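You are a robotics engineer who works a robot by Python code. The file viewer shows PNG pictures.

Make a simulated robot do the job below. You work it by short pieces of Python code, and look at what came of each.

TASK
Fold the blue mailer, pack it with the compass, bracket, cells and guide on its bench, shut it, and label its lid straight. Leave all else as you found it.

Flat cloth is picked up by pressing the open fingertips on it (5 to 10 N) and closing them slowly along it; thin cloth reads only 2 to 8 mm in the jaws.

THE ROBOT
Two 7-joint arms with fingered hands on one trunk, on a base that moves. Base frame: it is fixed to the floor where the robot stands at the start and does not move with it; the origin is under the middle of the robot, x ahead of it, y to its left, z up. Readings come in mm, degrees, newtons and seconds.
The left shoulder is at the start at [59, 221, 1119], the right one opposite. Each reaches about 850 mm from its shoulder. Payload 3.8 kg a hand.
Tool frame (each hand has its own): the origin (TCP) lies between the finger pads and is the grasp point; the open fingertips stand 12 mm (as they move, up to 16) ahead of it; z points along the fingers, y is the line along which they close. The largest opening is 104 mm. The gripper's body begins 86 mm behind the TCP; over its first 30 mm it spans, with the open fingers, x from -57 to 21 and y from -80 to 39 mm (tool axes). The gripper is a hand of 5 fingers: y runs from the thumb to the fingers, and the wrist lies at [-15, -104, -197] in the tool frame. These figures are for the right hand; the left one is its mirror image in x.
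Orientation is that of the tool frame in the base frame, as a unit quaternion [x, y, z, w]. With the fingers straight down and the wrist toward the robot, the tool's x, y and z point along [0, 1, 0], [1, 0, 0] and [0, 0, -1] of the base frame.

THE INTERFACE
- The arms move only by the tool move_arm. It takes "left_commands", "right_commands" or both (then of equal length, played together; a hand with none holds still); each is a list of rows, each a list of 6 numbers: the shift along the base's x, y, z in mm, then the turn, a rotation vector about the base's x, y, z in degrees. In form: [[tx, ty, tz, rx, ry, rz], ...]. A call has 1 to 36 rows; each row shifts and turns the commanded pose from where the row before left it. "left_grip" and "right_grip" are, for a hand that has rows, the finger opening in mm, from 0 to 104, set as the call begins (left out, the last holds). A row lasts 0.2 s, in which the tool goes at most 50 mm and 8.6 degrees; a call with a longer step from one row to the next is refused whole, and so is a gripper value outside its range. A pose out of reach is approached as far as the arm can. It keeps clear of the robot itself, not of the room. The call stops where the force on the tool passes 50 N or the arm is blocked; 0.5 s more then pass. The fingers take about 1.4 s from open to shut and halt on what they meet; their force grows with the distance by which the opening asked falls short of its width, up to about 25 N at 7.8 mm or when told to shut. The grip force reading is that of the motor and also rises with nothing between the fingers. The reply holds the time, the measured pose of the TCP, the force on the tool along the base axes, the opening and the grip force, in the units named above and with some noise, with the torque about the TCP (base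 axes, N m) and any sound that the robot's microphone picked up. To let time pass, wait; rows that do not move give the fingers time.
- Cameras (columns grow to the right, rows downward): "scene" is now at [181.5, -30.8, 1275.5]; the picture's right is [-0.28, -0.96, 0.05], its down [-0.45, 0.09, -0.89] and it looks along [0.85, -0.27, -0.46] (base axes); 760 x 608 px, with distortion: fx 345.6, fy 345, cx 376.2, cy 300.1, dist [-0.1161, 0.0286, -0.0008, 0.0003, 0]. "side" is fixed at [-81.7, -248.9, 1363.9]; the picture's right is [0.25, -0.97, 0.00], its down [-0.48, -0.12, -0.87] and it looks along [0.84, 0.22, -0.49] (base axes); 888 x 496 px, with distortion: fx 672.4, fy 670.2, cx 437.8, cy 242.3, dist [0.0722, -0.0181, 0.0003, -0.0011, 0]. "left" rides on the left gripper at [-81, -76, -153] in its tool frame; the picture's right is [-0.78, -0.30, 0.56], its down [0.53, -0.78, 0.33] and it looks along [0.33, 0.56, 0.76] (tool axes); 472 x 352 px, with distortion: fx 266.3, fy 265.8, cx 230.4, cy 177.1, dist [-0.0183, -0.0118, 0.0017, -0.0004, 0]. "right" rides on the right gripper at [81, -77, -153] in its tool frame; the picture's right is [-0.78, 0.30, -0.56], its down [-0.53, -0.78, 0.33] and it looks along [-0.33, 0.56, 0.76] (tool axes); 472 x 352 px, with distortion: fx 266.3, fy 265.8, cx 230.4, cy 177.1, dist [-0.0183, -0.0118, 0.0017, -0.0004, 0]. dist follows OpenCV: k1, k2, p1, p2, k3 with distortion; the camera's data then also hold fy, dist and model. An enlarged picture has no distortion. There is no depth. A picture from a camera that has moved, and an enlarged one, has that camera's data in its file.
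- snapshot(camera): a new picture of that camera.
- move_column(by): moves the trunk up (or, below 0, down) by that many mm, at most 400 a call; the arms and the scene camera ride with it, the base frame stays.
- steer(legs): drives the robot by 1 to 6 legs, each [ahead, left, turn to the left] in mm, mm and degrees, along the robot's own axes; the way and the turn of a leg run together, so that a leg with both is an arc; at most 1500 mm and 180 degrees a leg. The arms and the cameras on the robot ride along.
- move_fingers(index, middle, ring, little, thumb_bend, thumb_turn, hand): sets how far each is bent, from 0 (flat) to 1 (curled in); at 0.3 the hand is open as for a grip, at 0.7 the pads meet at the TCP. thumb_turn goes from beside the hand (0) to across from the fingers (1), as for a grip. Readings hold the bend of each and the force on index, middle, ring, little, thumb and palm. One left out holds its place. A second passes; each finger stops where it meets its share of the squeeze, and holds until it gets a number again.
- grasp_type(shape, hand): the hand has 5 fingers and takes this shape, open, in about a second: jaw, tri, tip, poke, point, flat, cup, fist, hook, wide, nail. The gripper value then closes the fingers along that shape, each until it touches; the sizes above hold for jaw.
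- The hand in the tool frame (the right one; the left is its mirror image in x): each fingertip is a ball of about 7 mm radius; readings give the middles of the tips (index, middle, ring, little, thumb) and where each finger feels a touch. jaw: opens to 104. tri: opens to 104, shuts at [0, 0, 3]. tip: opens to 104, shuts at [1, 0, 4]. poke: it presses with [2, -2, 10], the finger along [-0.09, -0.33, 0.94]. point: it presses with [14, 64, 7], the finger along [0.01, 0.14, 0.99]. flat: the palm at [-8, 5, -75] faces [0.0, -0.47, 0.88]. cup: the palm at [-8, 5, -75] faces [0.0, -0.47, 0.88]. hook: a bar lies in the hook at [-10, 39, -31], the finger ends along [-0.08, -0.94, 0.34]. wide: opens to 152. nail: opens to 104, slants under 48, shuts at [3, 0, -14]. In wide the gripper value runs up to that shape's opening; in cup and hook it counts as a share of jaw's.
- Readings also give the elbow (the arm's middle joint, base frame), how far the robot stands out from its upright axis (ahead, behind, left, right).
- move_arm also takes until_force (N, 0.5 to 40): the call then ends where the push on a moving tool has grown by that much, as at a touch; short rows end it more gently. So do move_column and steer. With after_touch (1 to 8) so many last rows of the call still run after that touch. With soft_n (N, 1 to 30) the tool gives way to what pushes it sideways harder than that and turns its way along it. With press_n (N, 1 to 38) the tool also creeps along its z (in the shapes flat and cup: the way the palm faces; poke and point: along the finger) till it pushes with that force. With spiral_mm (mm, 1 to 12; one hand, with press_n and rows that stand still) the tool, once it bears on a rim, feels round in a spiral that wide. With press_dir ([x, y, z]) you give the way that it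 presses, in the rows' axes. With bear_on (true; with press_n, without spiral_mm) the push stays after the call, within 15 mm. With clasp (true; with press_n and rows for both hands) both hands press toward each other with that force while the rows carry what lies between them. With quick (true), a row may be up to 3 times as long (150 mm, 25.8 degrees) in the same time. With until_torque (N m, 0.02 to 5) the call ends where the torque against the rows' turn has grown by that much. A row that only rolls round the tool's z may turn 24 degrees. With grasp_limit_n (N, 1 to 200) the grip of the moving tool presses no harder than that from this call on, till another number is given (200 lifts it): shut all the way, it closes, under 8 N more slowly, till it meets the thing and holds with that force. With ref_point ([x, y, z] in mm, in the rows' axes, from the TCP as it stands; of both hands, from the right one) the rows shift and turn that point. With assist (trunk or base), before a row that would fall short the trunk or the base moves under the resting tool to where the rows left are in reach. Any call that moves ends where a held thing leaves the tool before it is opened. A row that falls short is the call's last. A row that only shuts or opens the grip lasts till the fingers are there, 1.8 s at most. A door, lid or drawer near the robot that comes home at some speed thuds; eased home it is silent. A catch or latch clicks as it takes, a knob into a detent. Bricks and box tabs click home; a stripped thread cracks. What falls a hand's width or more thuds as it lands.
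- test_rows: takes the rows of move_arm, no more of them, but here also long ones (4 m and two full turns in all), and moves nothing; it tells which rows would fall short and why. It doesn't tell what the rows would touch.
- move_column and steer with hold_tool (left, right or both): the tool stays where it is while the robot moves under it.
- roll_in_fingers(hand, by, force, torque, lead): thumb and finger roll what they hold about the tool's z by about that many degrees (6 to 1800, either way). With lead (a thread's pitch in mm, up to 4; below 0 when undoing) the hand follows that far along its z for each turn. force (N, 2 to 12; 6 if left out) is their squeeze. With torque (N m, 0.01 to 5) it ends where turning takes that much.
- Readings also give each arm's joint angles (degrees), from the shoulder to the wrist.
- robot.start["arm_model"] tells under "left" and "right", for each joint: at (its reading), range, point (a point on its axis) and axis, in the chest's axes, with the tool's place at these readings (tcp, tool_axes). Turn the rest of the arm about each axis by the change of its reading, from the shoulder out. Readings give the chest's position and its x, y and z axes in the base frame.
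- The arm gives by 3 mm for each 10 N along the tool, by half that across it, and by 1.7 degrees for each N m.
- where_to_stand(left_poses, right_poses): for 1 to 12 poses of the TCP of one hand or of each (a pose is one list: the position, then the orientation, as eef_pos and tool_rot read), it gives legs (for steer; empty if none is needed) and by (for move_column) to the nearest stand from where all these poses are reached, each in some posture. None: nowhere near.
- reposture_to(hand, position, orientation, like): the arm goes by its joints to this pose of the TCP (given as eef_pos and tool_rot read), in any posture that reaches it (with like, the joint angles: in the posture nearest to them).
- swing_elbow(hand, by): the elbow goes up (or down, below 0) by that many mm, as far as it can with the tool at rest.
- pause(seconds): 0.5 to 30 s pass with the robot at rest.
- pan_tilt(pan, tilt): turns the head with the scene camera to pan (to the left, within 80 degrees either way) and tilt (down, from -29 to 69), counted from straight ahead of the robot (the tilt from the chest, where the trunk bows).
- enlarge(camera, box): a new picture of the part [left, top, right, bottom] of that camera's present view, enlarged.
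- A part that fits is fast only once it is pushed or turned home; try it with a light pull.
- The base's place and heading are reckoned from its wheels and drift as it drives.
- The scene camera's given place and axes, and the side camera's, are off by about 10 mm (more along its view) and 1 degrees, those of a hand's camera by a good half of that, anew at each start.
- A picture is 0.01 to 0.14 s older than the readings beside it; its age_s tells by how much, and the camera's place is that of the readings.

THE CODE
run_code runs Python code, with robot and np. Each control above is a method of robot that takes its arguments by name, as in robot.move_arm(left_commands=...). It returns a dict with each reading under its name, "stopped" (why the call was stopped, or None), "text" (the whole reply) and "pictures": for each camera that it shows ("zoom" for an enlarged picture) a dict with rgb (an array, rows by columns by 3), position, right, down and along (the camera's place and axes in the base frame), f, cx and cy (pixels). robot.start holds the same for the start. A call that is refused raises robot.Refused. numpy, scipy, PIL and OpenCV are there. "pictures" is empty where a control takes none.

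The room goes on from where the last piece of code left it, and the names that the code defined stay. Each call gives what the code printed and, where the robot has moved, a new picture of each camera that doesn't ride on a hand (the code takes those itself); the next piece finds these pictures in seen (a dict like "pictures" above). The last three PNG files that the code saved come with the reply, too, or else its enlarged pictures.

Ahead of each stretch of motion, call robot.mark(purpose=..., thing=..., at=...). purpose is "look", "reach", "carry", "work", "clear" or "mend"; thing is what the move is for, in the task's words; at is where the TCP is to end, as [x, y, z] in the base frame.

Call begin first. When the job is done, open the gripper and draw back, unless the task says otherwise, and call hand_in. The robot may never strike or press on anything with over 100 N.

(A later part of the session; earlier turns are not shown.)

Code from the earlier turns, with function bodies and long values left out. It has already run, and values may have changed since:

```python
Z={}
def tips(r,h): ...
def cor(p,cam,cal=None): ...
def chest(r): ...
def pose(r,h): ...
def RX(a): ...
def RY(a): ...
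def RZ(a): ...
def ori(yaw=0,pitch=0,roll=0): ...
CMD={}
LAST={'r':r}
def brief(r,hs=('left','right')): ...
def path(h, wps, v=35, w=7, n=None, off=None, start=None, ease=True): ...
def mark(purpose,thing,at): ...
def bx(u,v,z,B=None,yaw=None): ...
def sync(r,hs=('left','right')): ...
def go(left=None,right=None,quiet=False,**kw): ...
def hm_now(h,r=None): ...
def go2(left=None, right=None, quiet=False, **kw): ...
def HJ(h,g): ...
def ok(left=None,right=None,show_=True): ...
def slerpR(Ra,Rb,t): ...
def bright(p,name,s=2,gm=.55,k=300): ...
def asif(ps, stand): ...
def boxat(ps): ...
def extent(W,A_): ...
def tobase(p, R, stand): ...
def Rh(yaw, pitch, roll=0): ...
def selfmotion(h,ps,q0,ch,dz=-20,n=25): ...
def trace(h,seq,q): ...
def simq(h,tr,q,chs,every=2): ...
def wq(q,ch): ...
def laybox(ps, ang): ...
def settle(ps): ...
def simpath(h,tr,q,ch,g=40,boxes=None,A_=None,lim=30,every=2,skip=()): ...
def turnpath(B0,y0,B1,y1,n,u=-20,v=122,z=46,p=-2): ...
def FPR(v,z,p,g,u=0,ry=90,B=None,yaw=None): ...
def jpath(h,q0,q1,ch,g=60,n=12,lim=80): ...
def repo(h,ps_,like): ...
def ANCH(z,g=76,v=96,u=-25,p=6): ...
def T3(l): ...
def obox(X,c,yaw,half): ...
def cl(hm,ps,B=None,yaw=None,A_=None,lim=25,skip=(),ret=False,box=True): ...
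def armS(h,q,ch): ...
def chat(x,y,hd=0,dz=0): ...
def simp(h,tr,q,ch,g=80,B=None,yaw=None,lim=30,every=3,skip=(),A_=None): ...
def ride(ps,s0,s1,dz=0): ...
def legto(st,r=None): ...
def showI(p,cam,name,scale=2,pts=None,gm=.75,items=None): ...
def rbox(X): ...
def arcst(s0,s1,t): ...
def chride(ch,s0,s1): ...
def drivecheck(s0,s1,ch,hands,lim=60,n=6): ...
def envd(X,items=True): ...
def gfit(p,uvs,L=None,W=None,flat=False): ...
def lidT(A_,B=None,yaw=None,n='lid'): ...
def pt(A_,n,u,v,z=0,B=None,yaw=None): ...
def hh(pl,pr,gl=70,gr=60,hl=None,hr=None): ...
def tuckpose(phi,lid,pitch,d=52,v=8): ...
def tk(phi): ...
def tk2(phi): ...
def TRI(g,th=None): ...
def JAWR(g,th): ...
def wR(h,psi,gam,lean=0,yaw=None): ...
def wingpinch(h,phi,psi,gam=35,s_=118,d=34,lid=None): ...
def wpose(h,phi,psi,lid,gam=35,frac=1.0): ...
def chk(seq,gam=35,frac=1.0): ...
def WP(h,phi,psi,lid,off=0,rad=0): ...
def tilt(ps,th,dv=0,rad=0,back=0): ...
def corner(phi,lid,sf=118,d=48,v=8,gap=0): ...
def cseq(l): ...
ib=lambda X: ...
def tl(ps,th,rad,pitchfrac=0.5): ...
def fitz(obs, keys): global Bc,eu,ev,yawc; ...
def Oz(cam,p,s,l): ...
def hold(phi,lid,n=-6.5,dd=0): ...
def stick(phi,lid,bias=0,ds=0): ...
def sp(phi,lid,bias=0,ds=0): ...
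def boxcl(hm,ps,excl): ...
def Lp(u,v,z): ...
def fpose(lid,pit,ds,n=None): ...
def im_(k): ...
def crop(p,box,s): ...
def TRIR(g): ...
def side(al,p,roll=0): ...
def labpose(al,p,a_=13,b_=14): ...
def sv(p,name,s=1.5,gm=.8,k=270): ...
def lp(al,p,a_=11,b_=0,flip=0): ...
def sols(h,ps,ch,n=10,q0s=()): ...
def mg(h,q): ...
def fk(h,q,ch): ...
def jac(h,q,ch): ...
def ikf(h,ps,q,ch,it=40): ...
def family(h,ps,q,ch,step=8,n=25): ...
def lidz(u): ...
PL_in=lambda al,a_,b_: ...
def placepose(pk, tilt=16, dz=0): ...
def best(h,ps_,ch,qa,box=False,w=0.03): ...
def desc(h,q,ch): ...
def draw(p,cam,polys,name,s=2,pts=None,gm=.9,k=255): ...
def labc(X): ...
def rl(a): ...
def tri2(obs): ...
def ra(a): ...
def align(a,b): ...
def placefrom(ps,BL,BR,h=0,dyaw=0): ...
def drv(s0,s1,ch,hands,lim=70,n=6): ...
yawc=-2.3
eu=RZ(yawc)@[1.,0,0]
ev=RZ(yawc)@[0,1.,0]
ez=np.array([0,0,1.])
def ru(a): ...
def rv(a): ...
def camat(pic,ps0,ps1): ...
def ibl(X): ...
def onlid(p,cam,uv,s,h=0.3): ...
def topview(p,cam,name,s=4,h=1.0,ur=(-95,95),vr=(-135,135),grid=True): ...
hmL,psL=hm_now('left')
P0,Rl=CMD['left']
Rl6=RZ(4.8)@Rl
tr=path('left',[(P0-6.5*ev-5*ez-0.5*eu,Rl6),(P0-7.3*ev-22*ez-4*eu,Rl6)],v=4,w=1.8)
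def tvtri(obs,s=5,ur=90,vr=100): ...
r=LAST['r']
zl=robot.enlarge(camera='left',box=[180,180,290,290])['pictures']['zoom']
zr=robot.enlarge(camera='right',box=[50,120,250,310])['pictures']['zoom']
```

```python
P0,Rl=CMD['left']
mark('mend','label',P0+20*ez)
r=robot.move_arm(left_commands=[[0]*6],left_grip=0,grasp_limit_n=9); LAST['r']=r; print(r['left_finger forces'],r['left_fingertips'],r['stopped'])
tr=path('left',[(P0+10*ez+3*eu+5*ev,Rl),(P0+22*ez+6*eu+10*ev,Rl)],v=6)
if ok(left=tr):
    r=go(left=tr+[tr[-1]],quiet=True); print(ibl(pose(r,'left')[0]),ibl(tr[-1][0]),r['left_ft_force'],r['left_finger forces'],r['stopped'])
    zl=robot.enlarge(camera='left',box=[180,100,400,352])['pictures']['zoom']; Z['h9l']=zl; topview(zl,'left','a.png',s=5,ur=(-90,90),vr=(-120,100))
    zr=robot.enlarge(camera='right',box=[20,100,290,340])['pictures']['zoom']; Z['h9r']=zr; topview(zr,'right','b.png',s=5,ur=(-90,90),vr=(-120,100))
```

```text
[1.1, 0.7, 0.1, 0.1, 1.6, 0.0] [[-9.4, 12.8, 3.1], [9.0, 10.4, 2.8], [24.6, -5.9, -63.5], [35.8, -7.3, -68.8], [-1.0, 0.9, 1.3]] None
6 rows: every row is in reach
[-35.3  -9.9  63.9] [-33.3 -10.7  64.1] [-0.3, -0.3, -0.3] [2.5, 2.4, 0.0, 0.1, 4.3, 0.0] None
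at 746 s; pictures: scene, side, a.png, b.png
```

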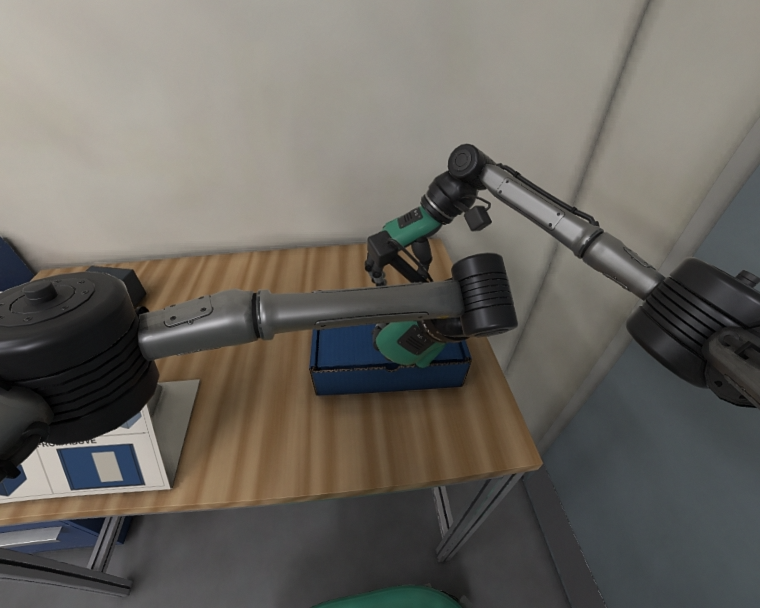

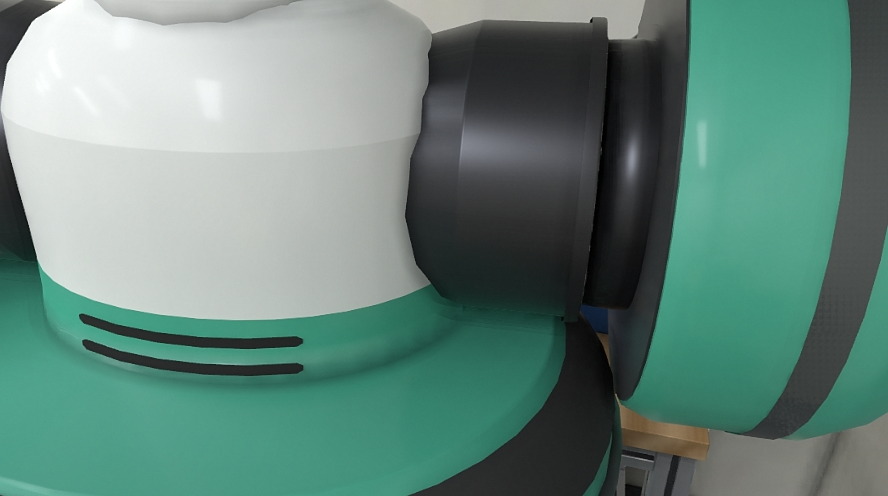

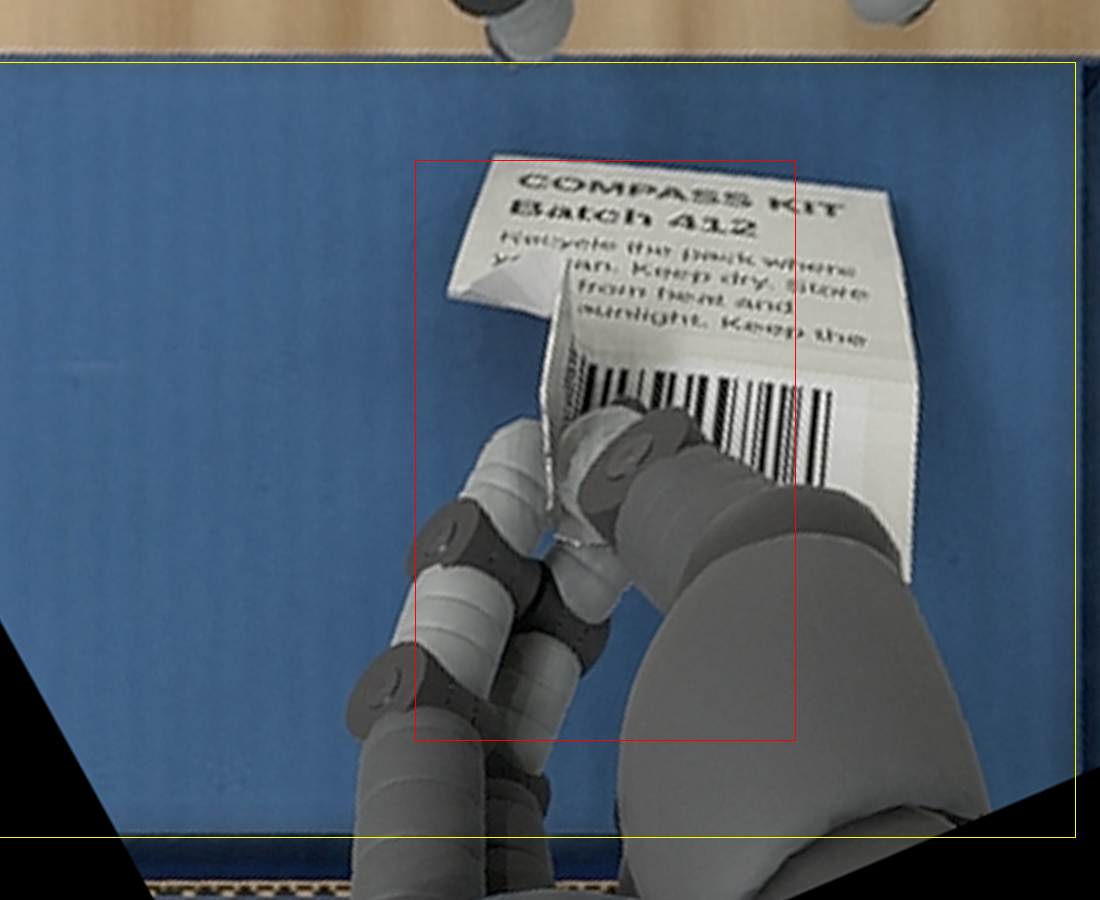

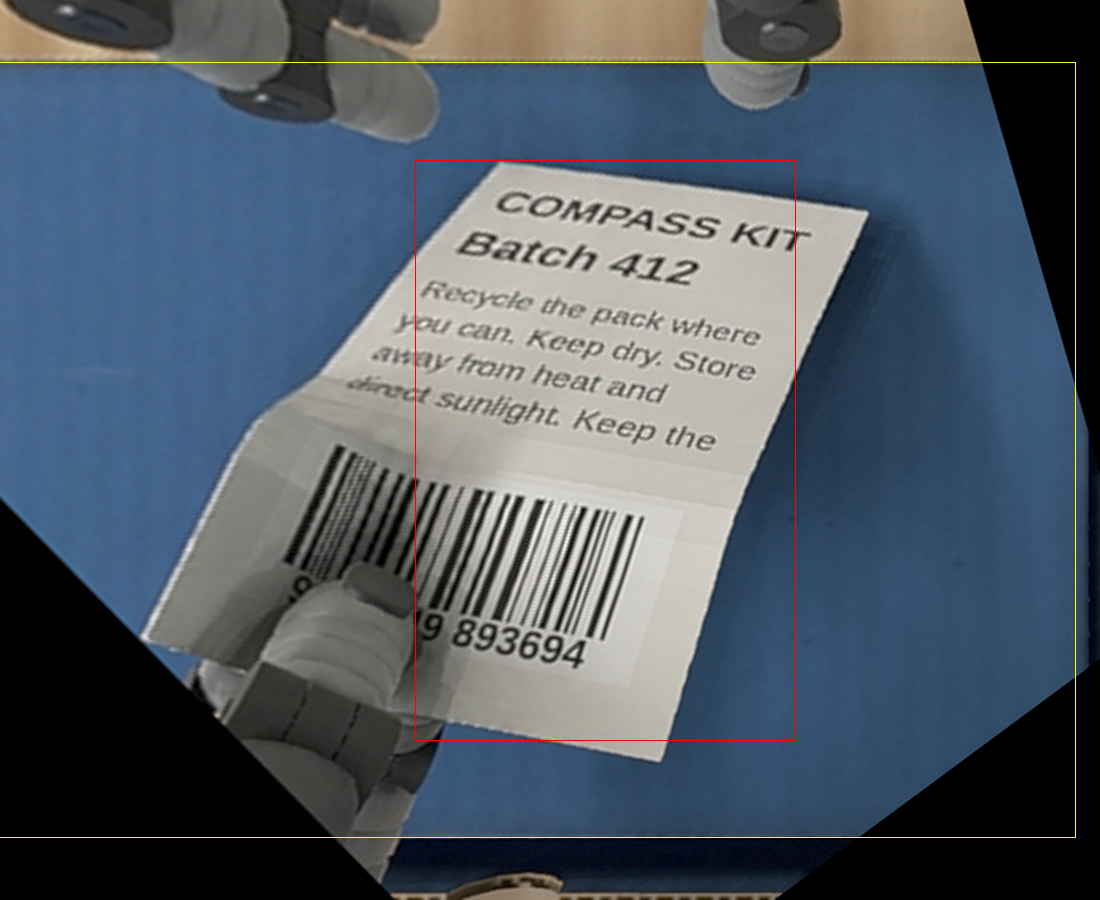

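```python
H9={}
for nm,a,b in (('BL',(494,155),(499,162)),('BR',(888,192),(869,212)),('MR',(919,385),(736,510)),('FR',(910,584),(661,761))):
    X,e=tvtri([(Z['h9l'],'left',a),(Z['h9r'],'right',b)]); H9[nm]=X; print(nm,X,e)
r=LAST['r']; print([ibl(x) for x in tips(r,'left')[[0,1,4]]],r['left_fingertips'],r['left_joint angles'],r['left_elbow'])
d=H9['BL']-H9['BR']; print('yaw',np.degrees(np.arctan2(-d[0],d[1])),'roll',np.degrees(np.arctan2(d[2],d[1])),np.linalg.norm(d))
```

```text
BL [58.5  0.9  0.6] [np.float64(0.7), np.float64(0.7)]
BR [ 45.3 -74.4   8.7] [np.float64(0.6), np.float64(0.6)]
MR [-16.  -59.7  51.8] [np.float64(0.3), np.float64(0.3)]
FR [-51.5 -52.5  64.1] [np.float64(0.2), np.float64(0.2)]
[array([-32.6,   3.2,  59.3]), array([-38.5, -12.7,  52.2]), array([-34.2,  -8.7,  63.1])] [[-9.2, 10.1, 3.7], [9.1, 8.2, 2.9], [24.7, -4.2, -65.8], [36.1, -5.7, -70.1], [-1.0, 0.9, 1.3]] [82.5, -5.3, -94.3, 82.9, -132.9, 99.4, 53.5] [433.6, 82.6, 1191.5]
yaw -9.942856188302617 roll -6.139682399923861 76.8761341379755
at 746 s; pictures: none, as the robot has not moved
```

```python
def fromb(a): return bx(a[0],a[1],lidz(a[0])+a[2])
r=LAST['r']; ch=chest(r); qL=np.array(r['left_joint angles']); pL=pose(r,'left')
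BLw,BRw=fromb(H9['BL']),fromb(H9['BR']); M=ru(6.3)@RZ(9.9); print((RZ(-yawc)@M@(BLw-BRw)).round(1), (RZ(-yawc)@M@(BRw-fromb(H9['FR']))).round(1))
goal=(fromb([58,-21,7])+M@(pL[0]-(BLw+BRw)/2),M@pL[1]); print(ibl(goal[0]))
tr=path('left',[(pL[0]+5*ez,slerpR(pL[1],goal[1],.2)),goal],v=5,w=2.2)
hmL=hm_now('left')[0]
q=simp('left',tr,qL,ch,hmL,lim=30,every=2)
low=(goal[0]-25*ez-8*eu,goal[1]); simp('left',[low],q,ch,hmL,lim=30)
Rp=ori(yawc+90)@RX(1.0)@RY(-2.5)
print(hh(goal,pose(r,'right'),hl=hmL,hr=HJ('right',44)),[hh(low,(bx(u,-21,lidz(u)+12),Rp),hl=hmL,hr=HJ('right',44)) for u in(40,25)])
good=ok(left=tr+path('left',[low],v=5,start=tr[-1]))
```

```text
[ 0.1 76.8  0.8] [ 99.1   0.8 -52.5]
[-32.5 -15.8  67.3]
   0 [ 640. -189. 1003.] [  83.   -6.  -94.   82. -133.  100.   54.] 0 elb [ 432.   76. 1193.]  | 
   2 [ 639. -189. 1006.] [  83.   -9.  -94.   78. -132.  103.   55.] 0 elb [ 430.   61. 1195.]  | 
   4 [ 640. -192. 1005.] [  83.  -13.  -95.   72. -132.  105.   56.] 0 elb [ 425.   41. 1195.]  | 
   6 [ 641. -195. 1004.] [  82.  -16.  -96.   67. -132.  106.   56.] 0 elb [ 421.   25. 1194.]  | 
   0 [ 633. -194.  979.] [  80.  -16.  -98.   68. -133.  105.   58.] 0 elb [ 418.   25. 1182.] front:middleP14 lid:middleM17 tuck:middleM18 | 
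(52, np.str_('wrist'), np.str_('cam')) [(31, np.str_('wrist'), np.str_('cam')), (18, np.str_('wrist'), np.str_('cam'))]
14 rows: every row is in reach
at 746 s; pictures: scene, side
```

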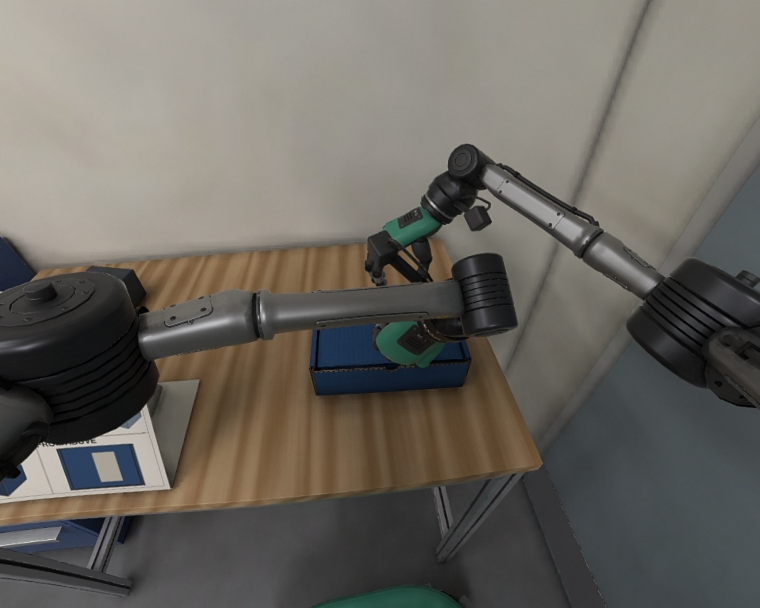

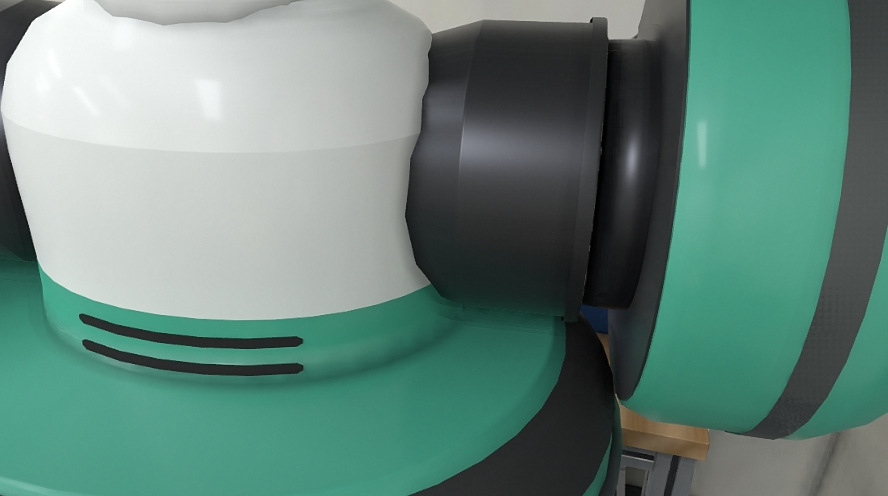

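```python
mark('mend','label',goal[0])
r=go(left=tr+[tr[-1]],quiet=True); print(ibl(pose(r,'left')[0]),ibl(tr[-1][0]),r['left_ft_force'],r['left_finger forces'],r['stopped'],r['left_joint angles'])
zl=robot.enlarge(camera='left',box=[180,100,400,352])['pictures']['zoom']; Z['h10l']=zl; topview(zl,'left','a.png',s=5,ur=(-90,90),vr=(-120,100))
zr=robot.enlarge(camera='right',box=[20,100,290,340])['pictures']['zoom']; Z['h10r']=zr; topview(zr,'right','b.png',s=5,ur=(-90,90),vr=(-120,100))
```

```text
[-31.8 -14.8  66.5] [-32.5 -15.8  67.3] [-0.9, 0.8, 0.0] [2.2, 2.2, 0.0, 0.0, 3.7, 0.1] None [82.5, -16.3, -95.8, 67.4, -131.9, 106.3, 55.8]
at 748 s; pictures: scene, side, a.png, b.png
```

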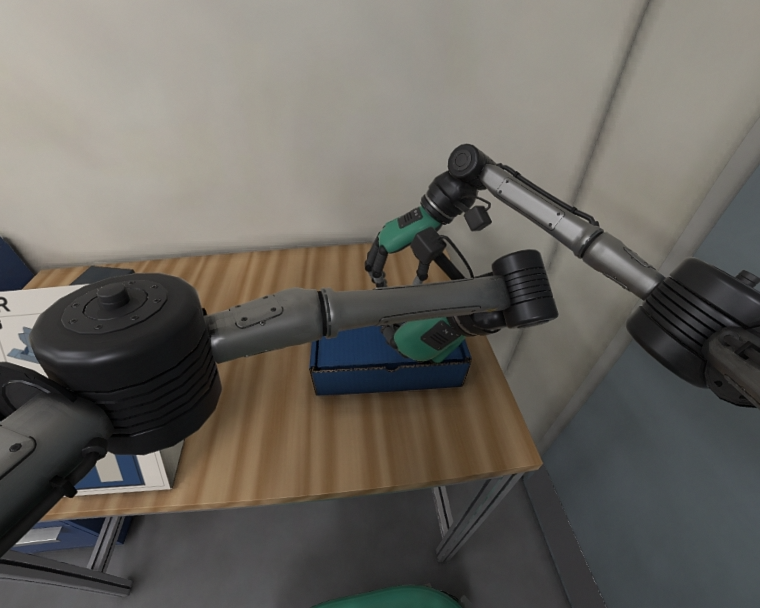

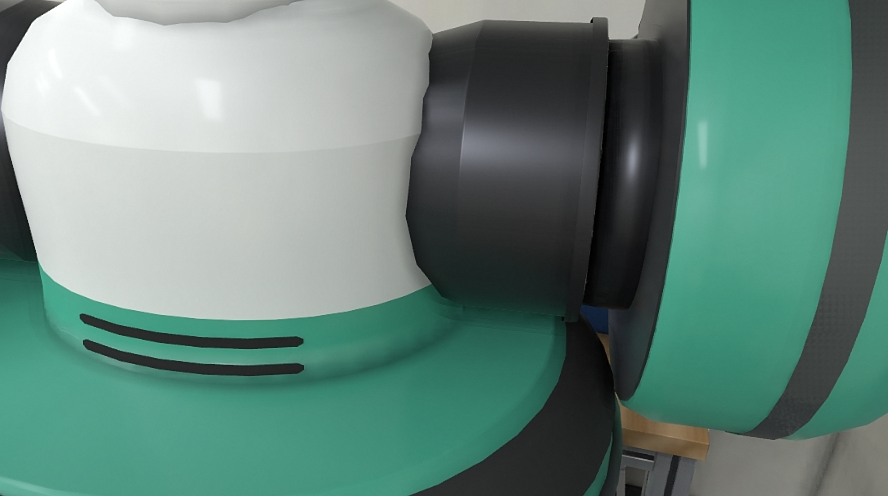

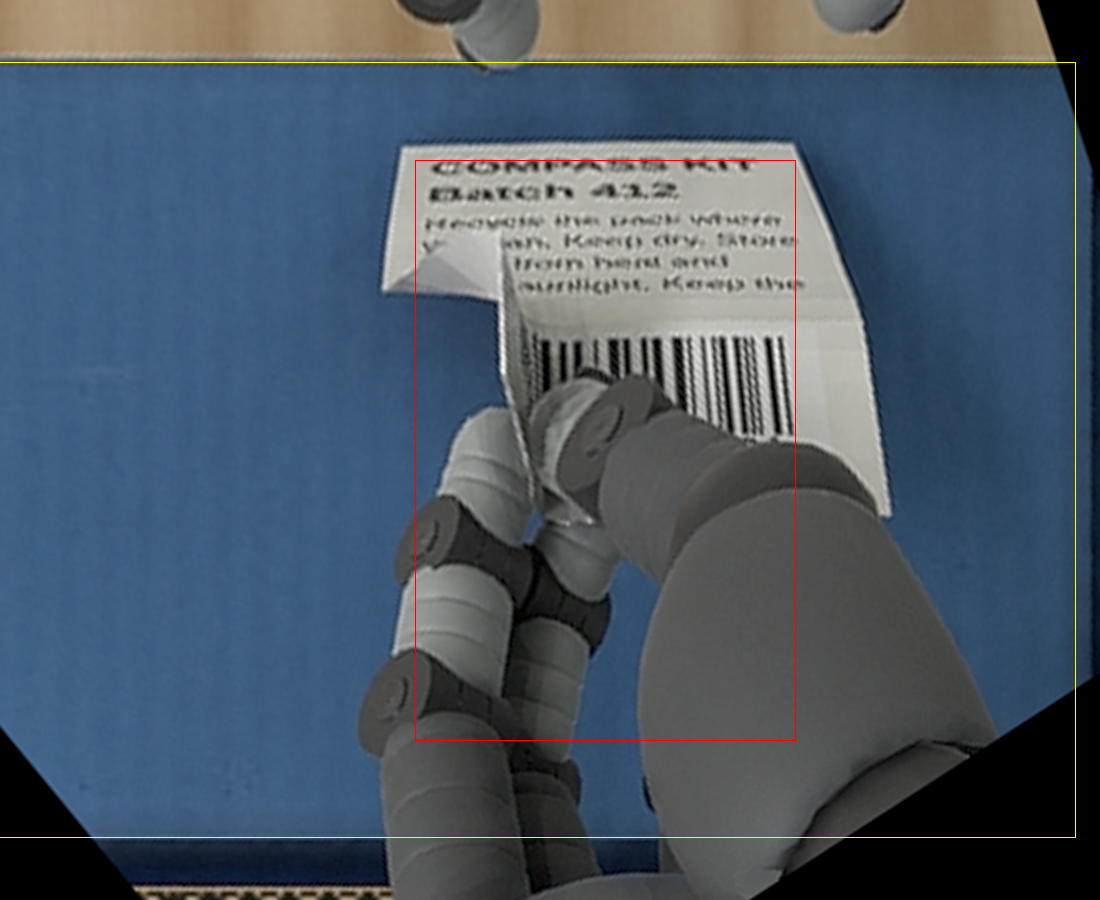

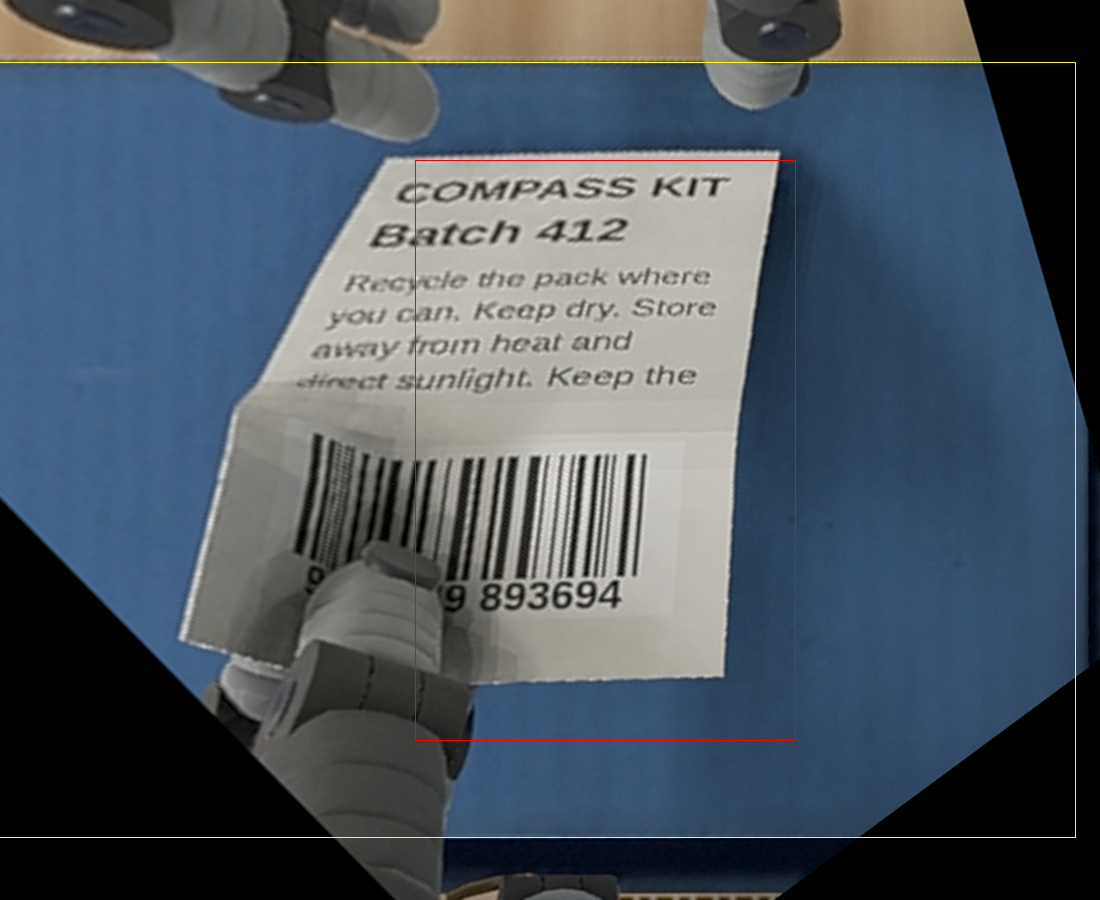

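```python
H10={}
for nm,a,b in (('BL',(402,146),(386,159)),('BR',(795,143),(779,151)),('FR',(890,516),(723,677))):
    X,e=tvtri([(Z['h10l'],'left',a),(Z['h10r'],'right',b)]); H10[nm]=X; print(nm,X,e)
d=H10['BL']-H10['BR']; yw=np.degrees(np.arctan2(-d[0],d[1])); m=(H10['BL']+H10['BR'])/2; d2=H10['BR']-H10['FR']; yw2=np.degrees(np.arctan2(d2[1],d2[0])); print('yaw',yw,yw2,'mid',m)
P0,Rl=CMD['left']; dy=-(yw+yw2)/2-0.4; Rl7=RZ(dy)@Rl
sh=(58.8-m[0])*eu+(-21-m[1]-92*np.radians(dy))*ev; print(dy,RZ(-yawc)@sh)
Pt=P0+sh-(m[2]-1.5)*ez
tr=path('left',[(Pt+1*ez,Rl7),(Pt-4*ez-3.5*eu,Rl7),(Pt-13*ez-8.2*eu,Rl7),(Pt-24*ez-11.8*eu,Rl7)],v=3.5,w=1)
if abs(dy)<3 and ok(left=tr):
    r=go(left=tr+[tr[-1]],quiet=True); print(ibl(pose(r,'left')[0]),ibl(tr[-1][0]),r['left_ft_force'],r['left_finger forces'],r['stopped'],cl(*hm_now('left'),lim=30))
    zl=robot.enlarge(camera='left',box=[180,100,400,352])['pictures']['zoom']; Z['h11l']=zl; topview(zl,'left','a.png',s=5,ur=(-90,90),vr=(-120,100))
    zr=robot.enlarge(camera='right',box=[20,100,290,340])['pictures']['zoom']; Z['h11r']=zr; topview(zr,'right','b.png',s=5,ur=(-90,90),vr=(-120,100))
```

```text
BL [55.1 18.4  8.4] [np.float64(0.0), np.float64(0.0)]
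BR [ 56.4 -57.5   7.9] [np.float64(0.4), np.float64(0.4)]
FR [-40.7 -61.1  62.6] [np.float64(0.6), np.float64(0.6)]
yaw 0.981254690628016 2.123278843600295 mid [ 55.8 -19.6   8.2]
-1.9522667671141556 [3.  1.7 0. ]
12 rows: every row is in reach
[-40.8 -12.3  38.1] [-41.3 -14.2  37. ] [0.0, -0.2, 0.1] [2.5, 2.3, 0.1, 0.0, 3.9, 0.1] None front:middleP11 lid:middleM12 tuck:middleM14
at 751 s; pictures: scene, side, a.png, b.png
```

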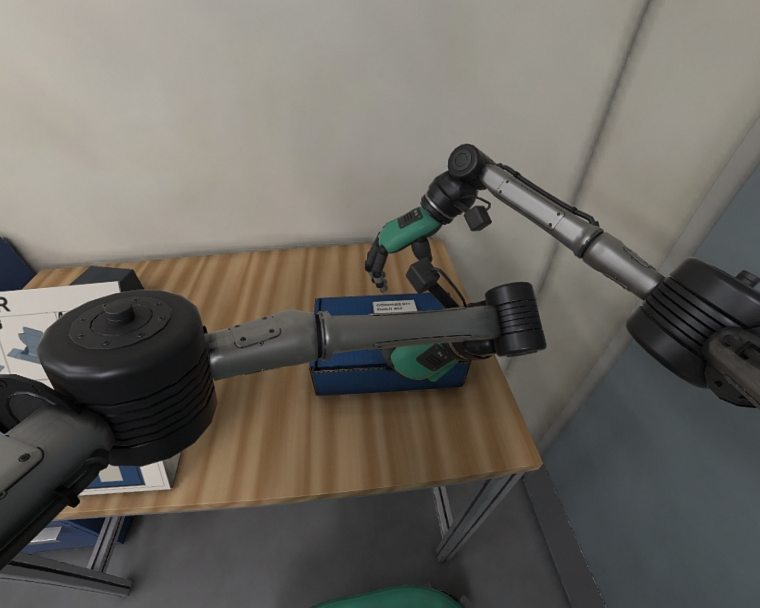

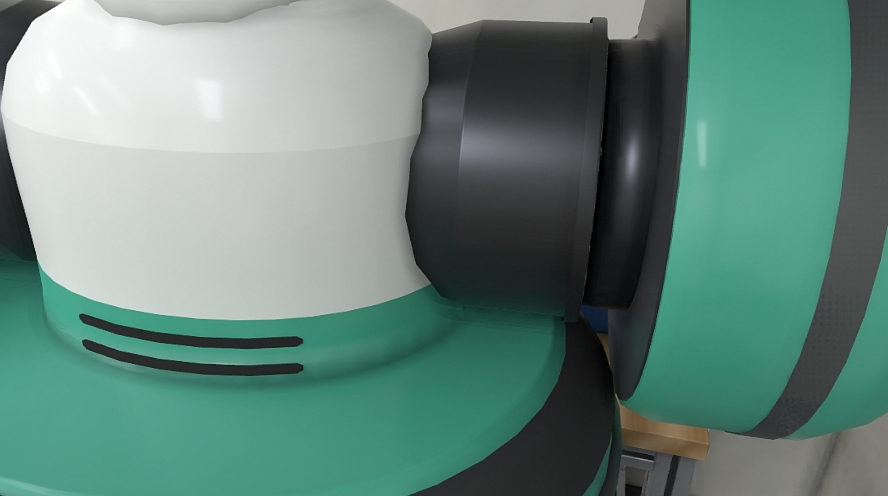

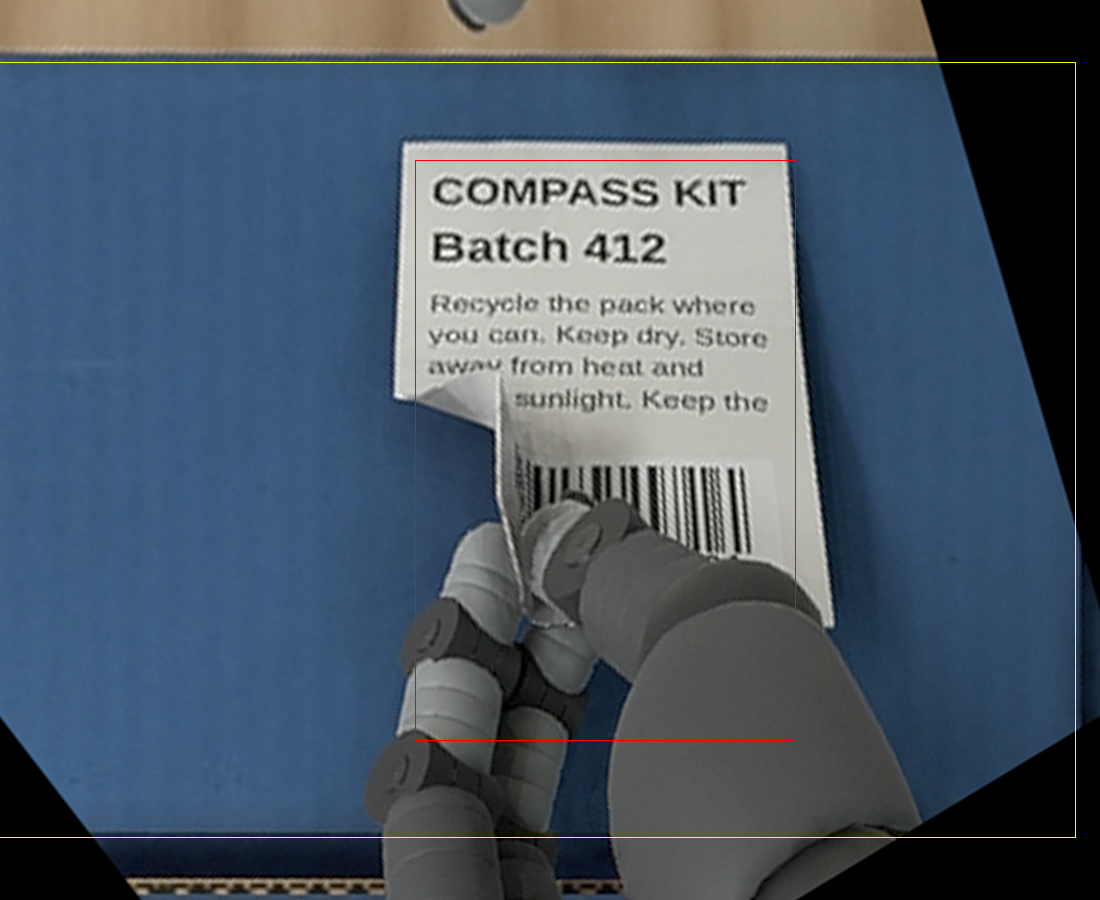

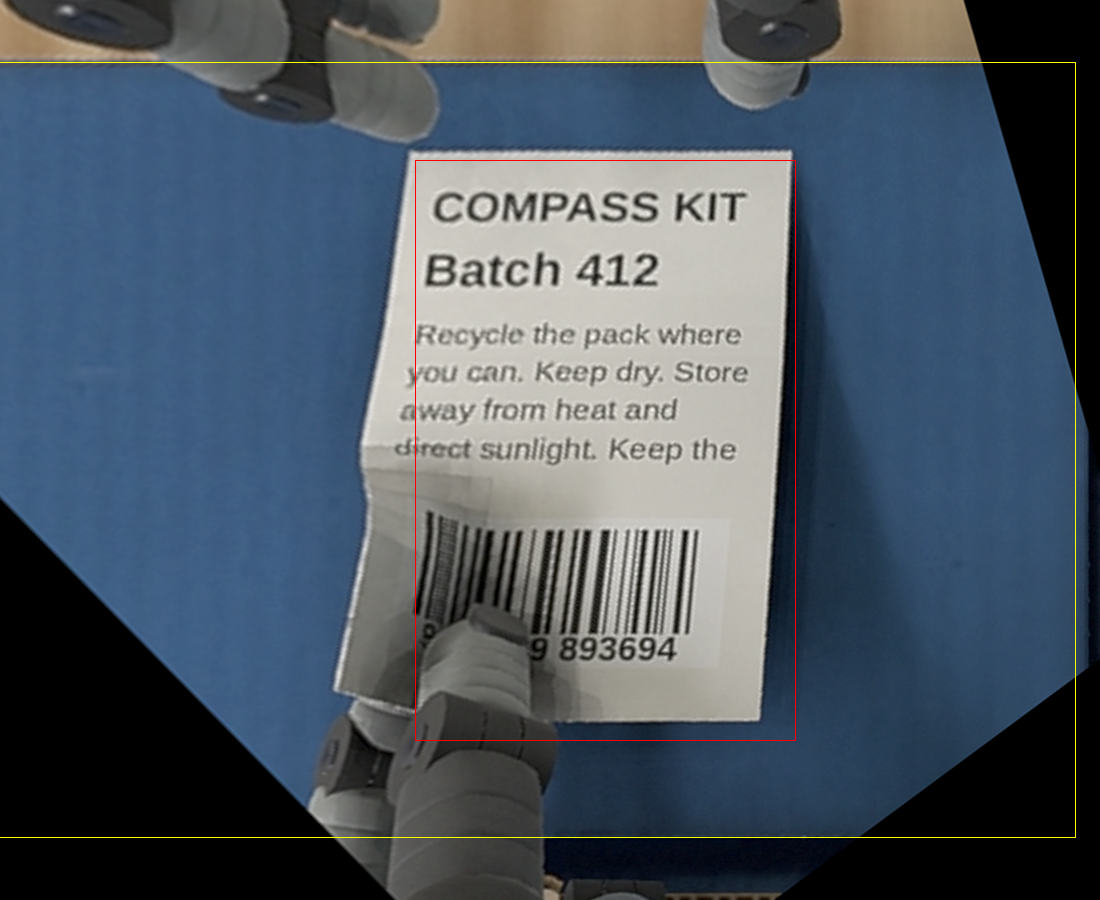

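```python
r=LAST['r']; ch=chest(r); qR=np.array(r['right_joint angles']); hmL,psL=hm_now('left')
Rp=ori(yawc+95)@RX(0.9)@RY(-1.0)
PP=bx(40,-20.5,lidz(40)+12)
print(hh(psL,(PP,Rp),hl=hmL,hr=HJ('right',44)),[ibl(PP+Rp@np.array(t)) for t in r['right_fingertips']])
mark('work','label',PP)
trR=path('right',[(PP+11*ez,Rp)],v=9,w=2)
simp('right',trR,qR,ch,44,lim=15,every=3)
if hh(psL,(PP,Rp),hl=hmL,hr=HJ('right',44))[0]>20 and ok(right=trR):
    r=go(right=trR,quiet=True); print([ibl(x) for x in tips(r,'right')],r['stopped'])
    if not r['stopped']:
        P0=CMD['right'][0]; e=PP-pose(r,'right')[0]; e[2]=0; print(e)
        r=go(right=[(P0+e*min(1,(k+1)/2)-ez*2.5*(k+1),Rp) for k in range(8)],until_force=3,quiet=True); print([ibl(x) for x in tips(r,'right')],r['right_finger forces'])
        r=robot.move_arm(right_commands=[[0]*6]*5,press_n=9,press_dir=[0,0,-1],bear_on=True); sync(r,('right',)); brief(r); print([ibl(x) for x in tips(r,'right')])
    zl=robot.enlarge(camera='left',box=[180,100,400,352])['pictures']['zoom']; Z['h12l']=zl; topview(zl,'left','a.png',s=5,ur=(-90,90),vr=(-120,100))
    zr=robot.enlarge(camera='right',box=[20,100,290,340])['pictures']['zoom']; Z['h12r']=zr; topview(zr,'right','b.png',s=5,ur=(-90,90),vr=(-120,100))
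```

```text
(50, np.str_('wrist'), np.str_('cam')) [array([31.3,  8. ,  8.1]), array([48.5,  9. ,  7.1]), array([64.6, 11.9, 11.4]), array([78.5, 15.2, 22.9]), array([ 42.7, -51. ,   9.4])]
   0 [ 729. -209.  984.] [ 70.  31. -58.  61.  95. -79. -62.] 0 elb [ 438. -438. 1158.]  | 
   3 [ 716. -203.  965.] [ 67.  32. -58.  64.  95. -78. -65.] 0 elb [ 433. -442. 1148.] lid:middleD11 | 
   4 [ 714. -202.  962.] [ 67.  32. -58.  64.  95. -78. -66.] 0 elb [ 432. -442. 1147.] back:ringD14 lid:middleD8 | 
5 rows: every row is in reach
[array([32.9,  7.8, 17.1]), array([50.1,  8.7, 16.1]), array([66.1, 11.5, 20.5]), array([80. , 14.8, 32. ]), array([ 43.9, -51.3,  18.5])] None
[-1.4  0.3  0. ]
right off by [ 1.1  0.2 11.6]
t 753.6 stopped: stopped in row 6 (right hand): the force on the tool changed by as much as was asked; the commanded pose now lies on the row's line, as far along as the tool got
  left [633.2, -190.9, 974.5] F [0.5, 0.7, -0.4] M [-0.02, 0.0, 0.0] gap 3.6 gf 5.6 ff [1.5, 1.6, 0.0, 0.1, 3.5, 0.0] elb [ 417.   32. 1180.]
  right [713.3, -201.9, 953.7] F [0.5, 0.2, 1.0] M [0.0, -0.06, 0.0] gap 44.3 gf 0.1 ff [0.0, 0.2, 0.0, 0.1, 0.0, 0.0] elb [ 429. -446. 1140.]
  extra {'left_touch': [[-4.9, 6.8, 1.6], [6.5, 5.1, 1.5], None, None, [0.3, 7.3, 1.7]], "right joints allow a turn about the tool's z of": [80.0, -20.0], 'stopped in row 6 (right hand)': "the force on the tool changed by as much as was asked; the commanded pose now lies on the row's line, as far along as the tool got"}
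[array([31.3,  8.5, 10.6]), array([48.5,  9.4,  9.6]), array([64.5, 12.2, 14. ]), array([78.5, 15.4, 25.6]), array([ 42.2, -50.6,  12.1])] [0.0, 0.2, 0.0, 0.1, 0.0, 0.0]
t 754.9 stopped: None
  left [632.9, -190.7, 974.7] F [1.3, 0.5, -1.4] M [-0.03, -0.01, 0.0] gap 2.6 gf 6.0 ff [2.5, 2.1, 0.0, 0.0, 3.2, 0.1] elb [ 417.   32. 1180.]
  right [713.2, -202.2, 951.6] F [-0.4, -1.6, 9.7] M [0.35, 0.05, 0.01] gap 43.4 gf 0.0 ff [7.6, 2.2, 0.0, 0.0, 0.0, 0.0] elb [ 431. -441. 1142.]
  extra {'left_mean force': [1.38, -0.47, -0.74], 'left_touch': [[-4.9, 8.2, 3.1], [5.0, 5.1, 3.6], None, None, [-1.1, 5.8, 2.6]], 'right_mean force': [-0.76, -0.19, 7.4], 'right_still pressing with': 9, 'right_touch': [[10.5, 30.4, 11.9], [-10.4, 27.5, 11.5], None, None, None], "right joints allow a turn about the tool's z of": [80.0, -20.0]}
[array([31.3,  8.3,  8.9]), array([48.5,  9.1,  7.9]), array([64.5, 11.8, 12.3]), array([78.4, 14.9, 23.9]), array([ 42.1, -50.8,   9.6])]
at 755 s; pictures: scene, side, a.png, b.png
```

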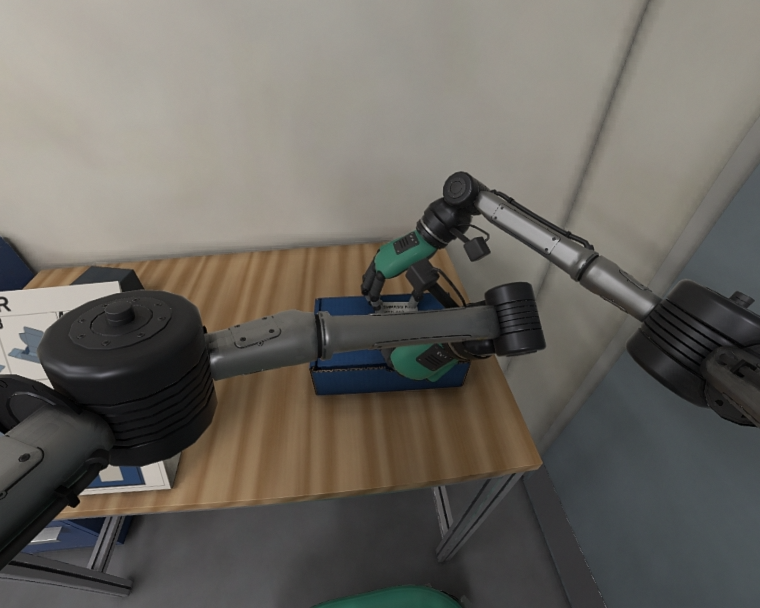

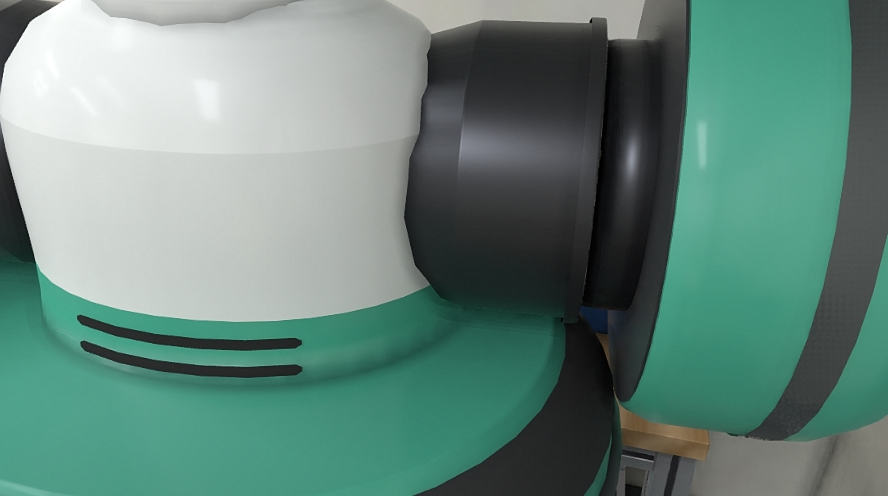

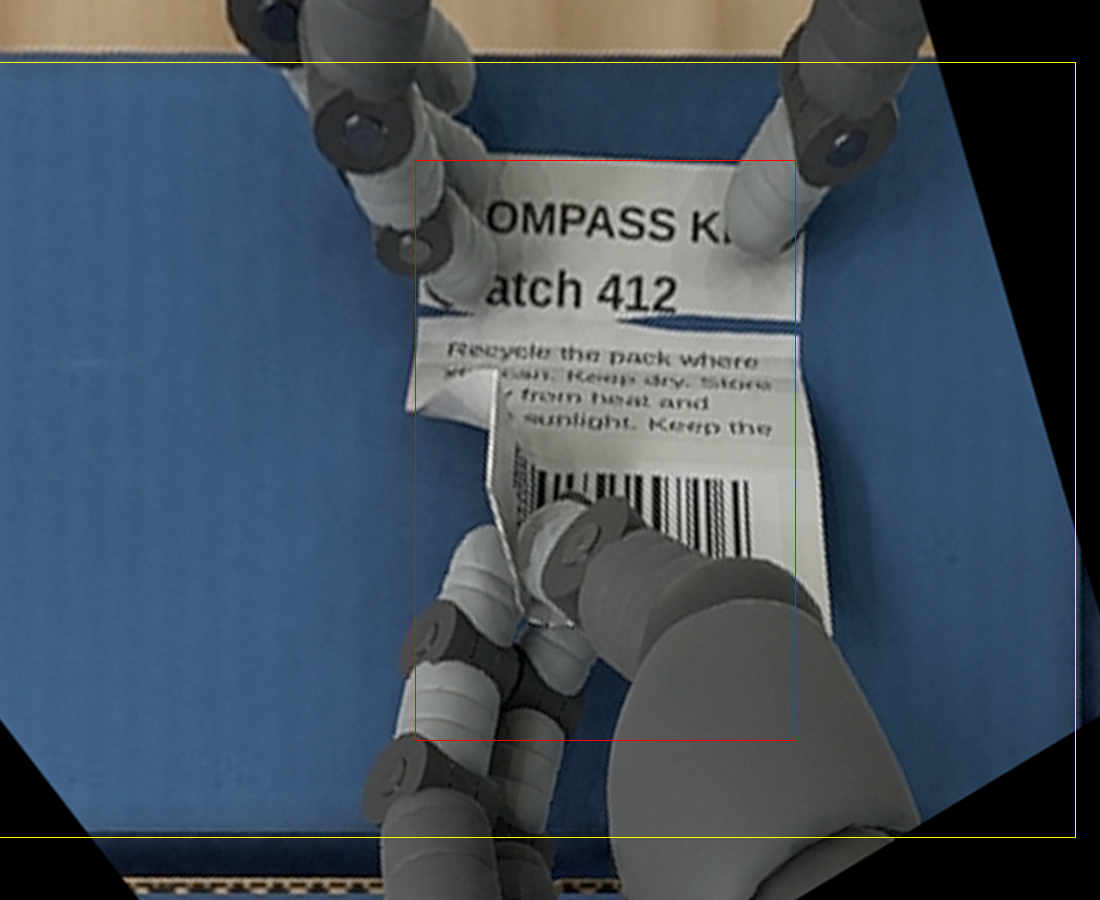

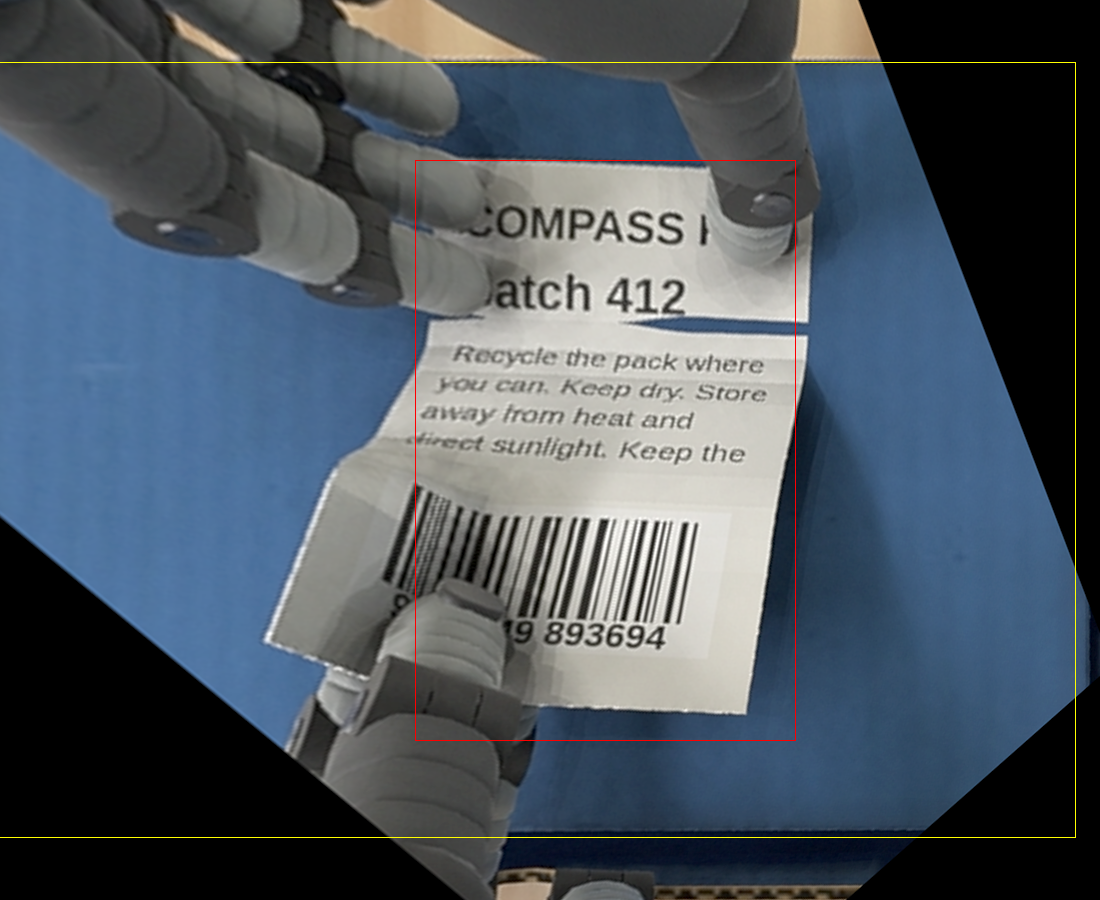

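```python
r=LAST['r']; Rr=pose(r,'right')[1]
rvv=list(-0.5*Rr[:,0])
r=robot.move_arm(right_commands=[[0,0,0]+[float(x) for x in rvv]]*2+[[0]*6]*2,press_n=11,press_dir=[0,0,-1],bear_on=True); sync(r,('right',)); print(r['right_finger forces'],r['right_ft_force'],[ibl(x) for x in tips(r,'right')[[0,1,4]]])
P0,Rl=CMD['left']
mark('clear','label',P0-45*eu+8*ez)
r=go2(left=[(P0+1.5*eu+1*ez,Rl),(P0+2*eu+2*ez,Rl)],left_grip=16,quiet=True); print(r['left_finger forces'],r['left_ft_force'],r['right_finger forces'],r.get('right_still pressing with'))
P1=CMD['left'][0]
r=go(left=[(P1-3*(k+1)*eu,Rl) for k in range(7)],until_force=5.5); print(r['left_fingertips'])
zl=robot.enlarge(camera='left',box=[180,100,400,352])['pictures']['zoom']; Z['h13l']=zl; topview(zl,'left','a.png',s=5,ur=(-90,90),vr=(-120,100))
zr=robot.enlarge(camera='right',box=[20,100,290,340])['pictures']['zoom']; Z['h13r']=zr; topview(zr,'right','b.png',s=5,ur=(-90,90),vr=(-120,100))
```

```text
[4.1, 1.1, 0.0, 0.1, 5.9, 0.1] [-0.5, 0.2, 11.5] [array([30.1,  8.1,  8.8]), array([48.2, 10. ,  8.6]), array([ 40.9, -51.1,   9.1])]
[0.8, 0.1, 0.1, 0.1, 0.0, 0.0] [1.2, -0.8, -0.6] [1.5, 2.8, 0.1, 0.1, 6.3, 0.0] 11
left off by [15.1  1.  -1.2]
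t 758.8 stopped: stopped in row 5 (left hand): the force on the tool changed by as much as was asked; the commanded pose now lies on the row's line, as far along as the tool got
  left [628.7, -191.0, 974.2] F [0.3, -0.2, 0.9] M [0.02, 0.03, 0.02] gap 16.0 gf 0.0 ff [0.0, 0.0, 0.0, 0.0, 0.1, 0.0] elb [ 420.   34. 1180.]
  right [711.5, -202.0, 951.7] F [-2.6, 0.7, 9.9] M [-0.14, 0.05, -0.07] gap 44.1 gf 0.1 ff [1.5, 1.4, 0.0, 0.0, 7.5, 0.0] elb [ 432. -443. 1139.]
  extra {'right_still pressing with': 11, 'right_touch': [[9.9, 30.3, 11.8], [-8.1, 26.2, 12.1], None, None, [2.3, -33.4, 11.4]], "left joints allow a turn about the tool's z of": [40.0, -110.0], 'stopped in row 5 (left hand)': "the force on the tool changed by as much as was asked; the commanded pose now lies on the row's line, as far along as the tool got"}
[[-8.7, 16.8, 4.5], [8.7, 16.2, 4.4], [24.8, -7.0, -56.5], [36.6, -8.0, -61.4], [-0.7, -15.6, 3.4]]
at 759 s; pictures: scene, side, a.png, b.png
```

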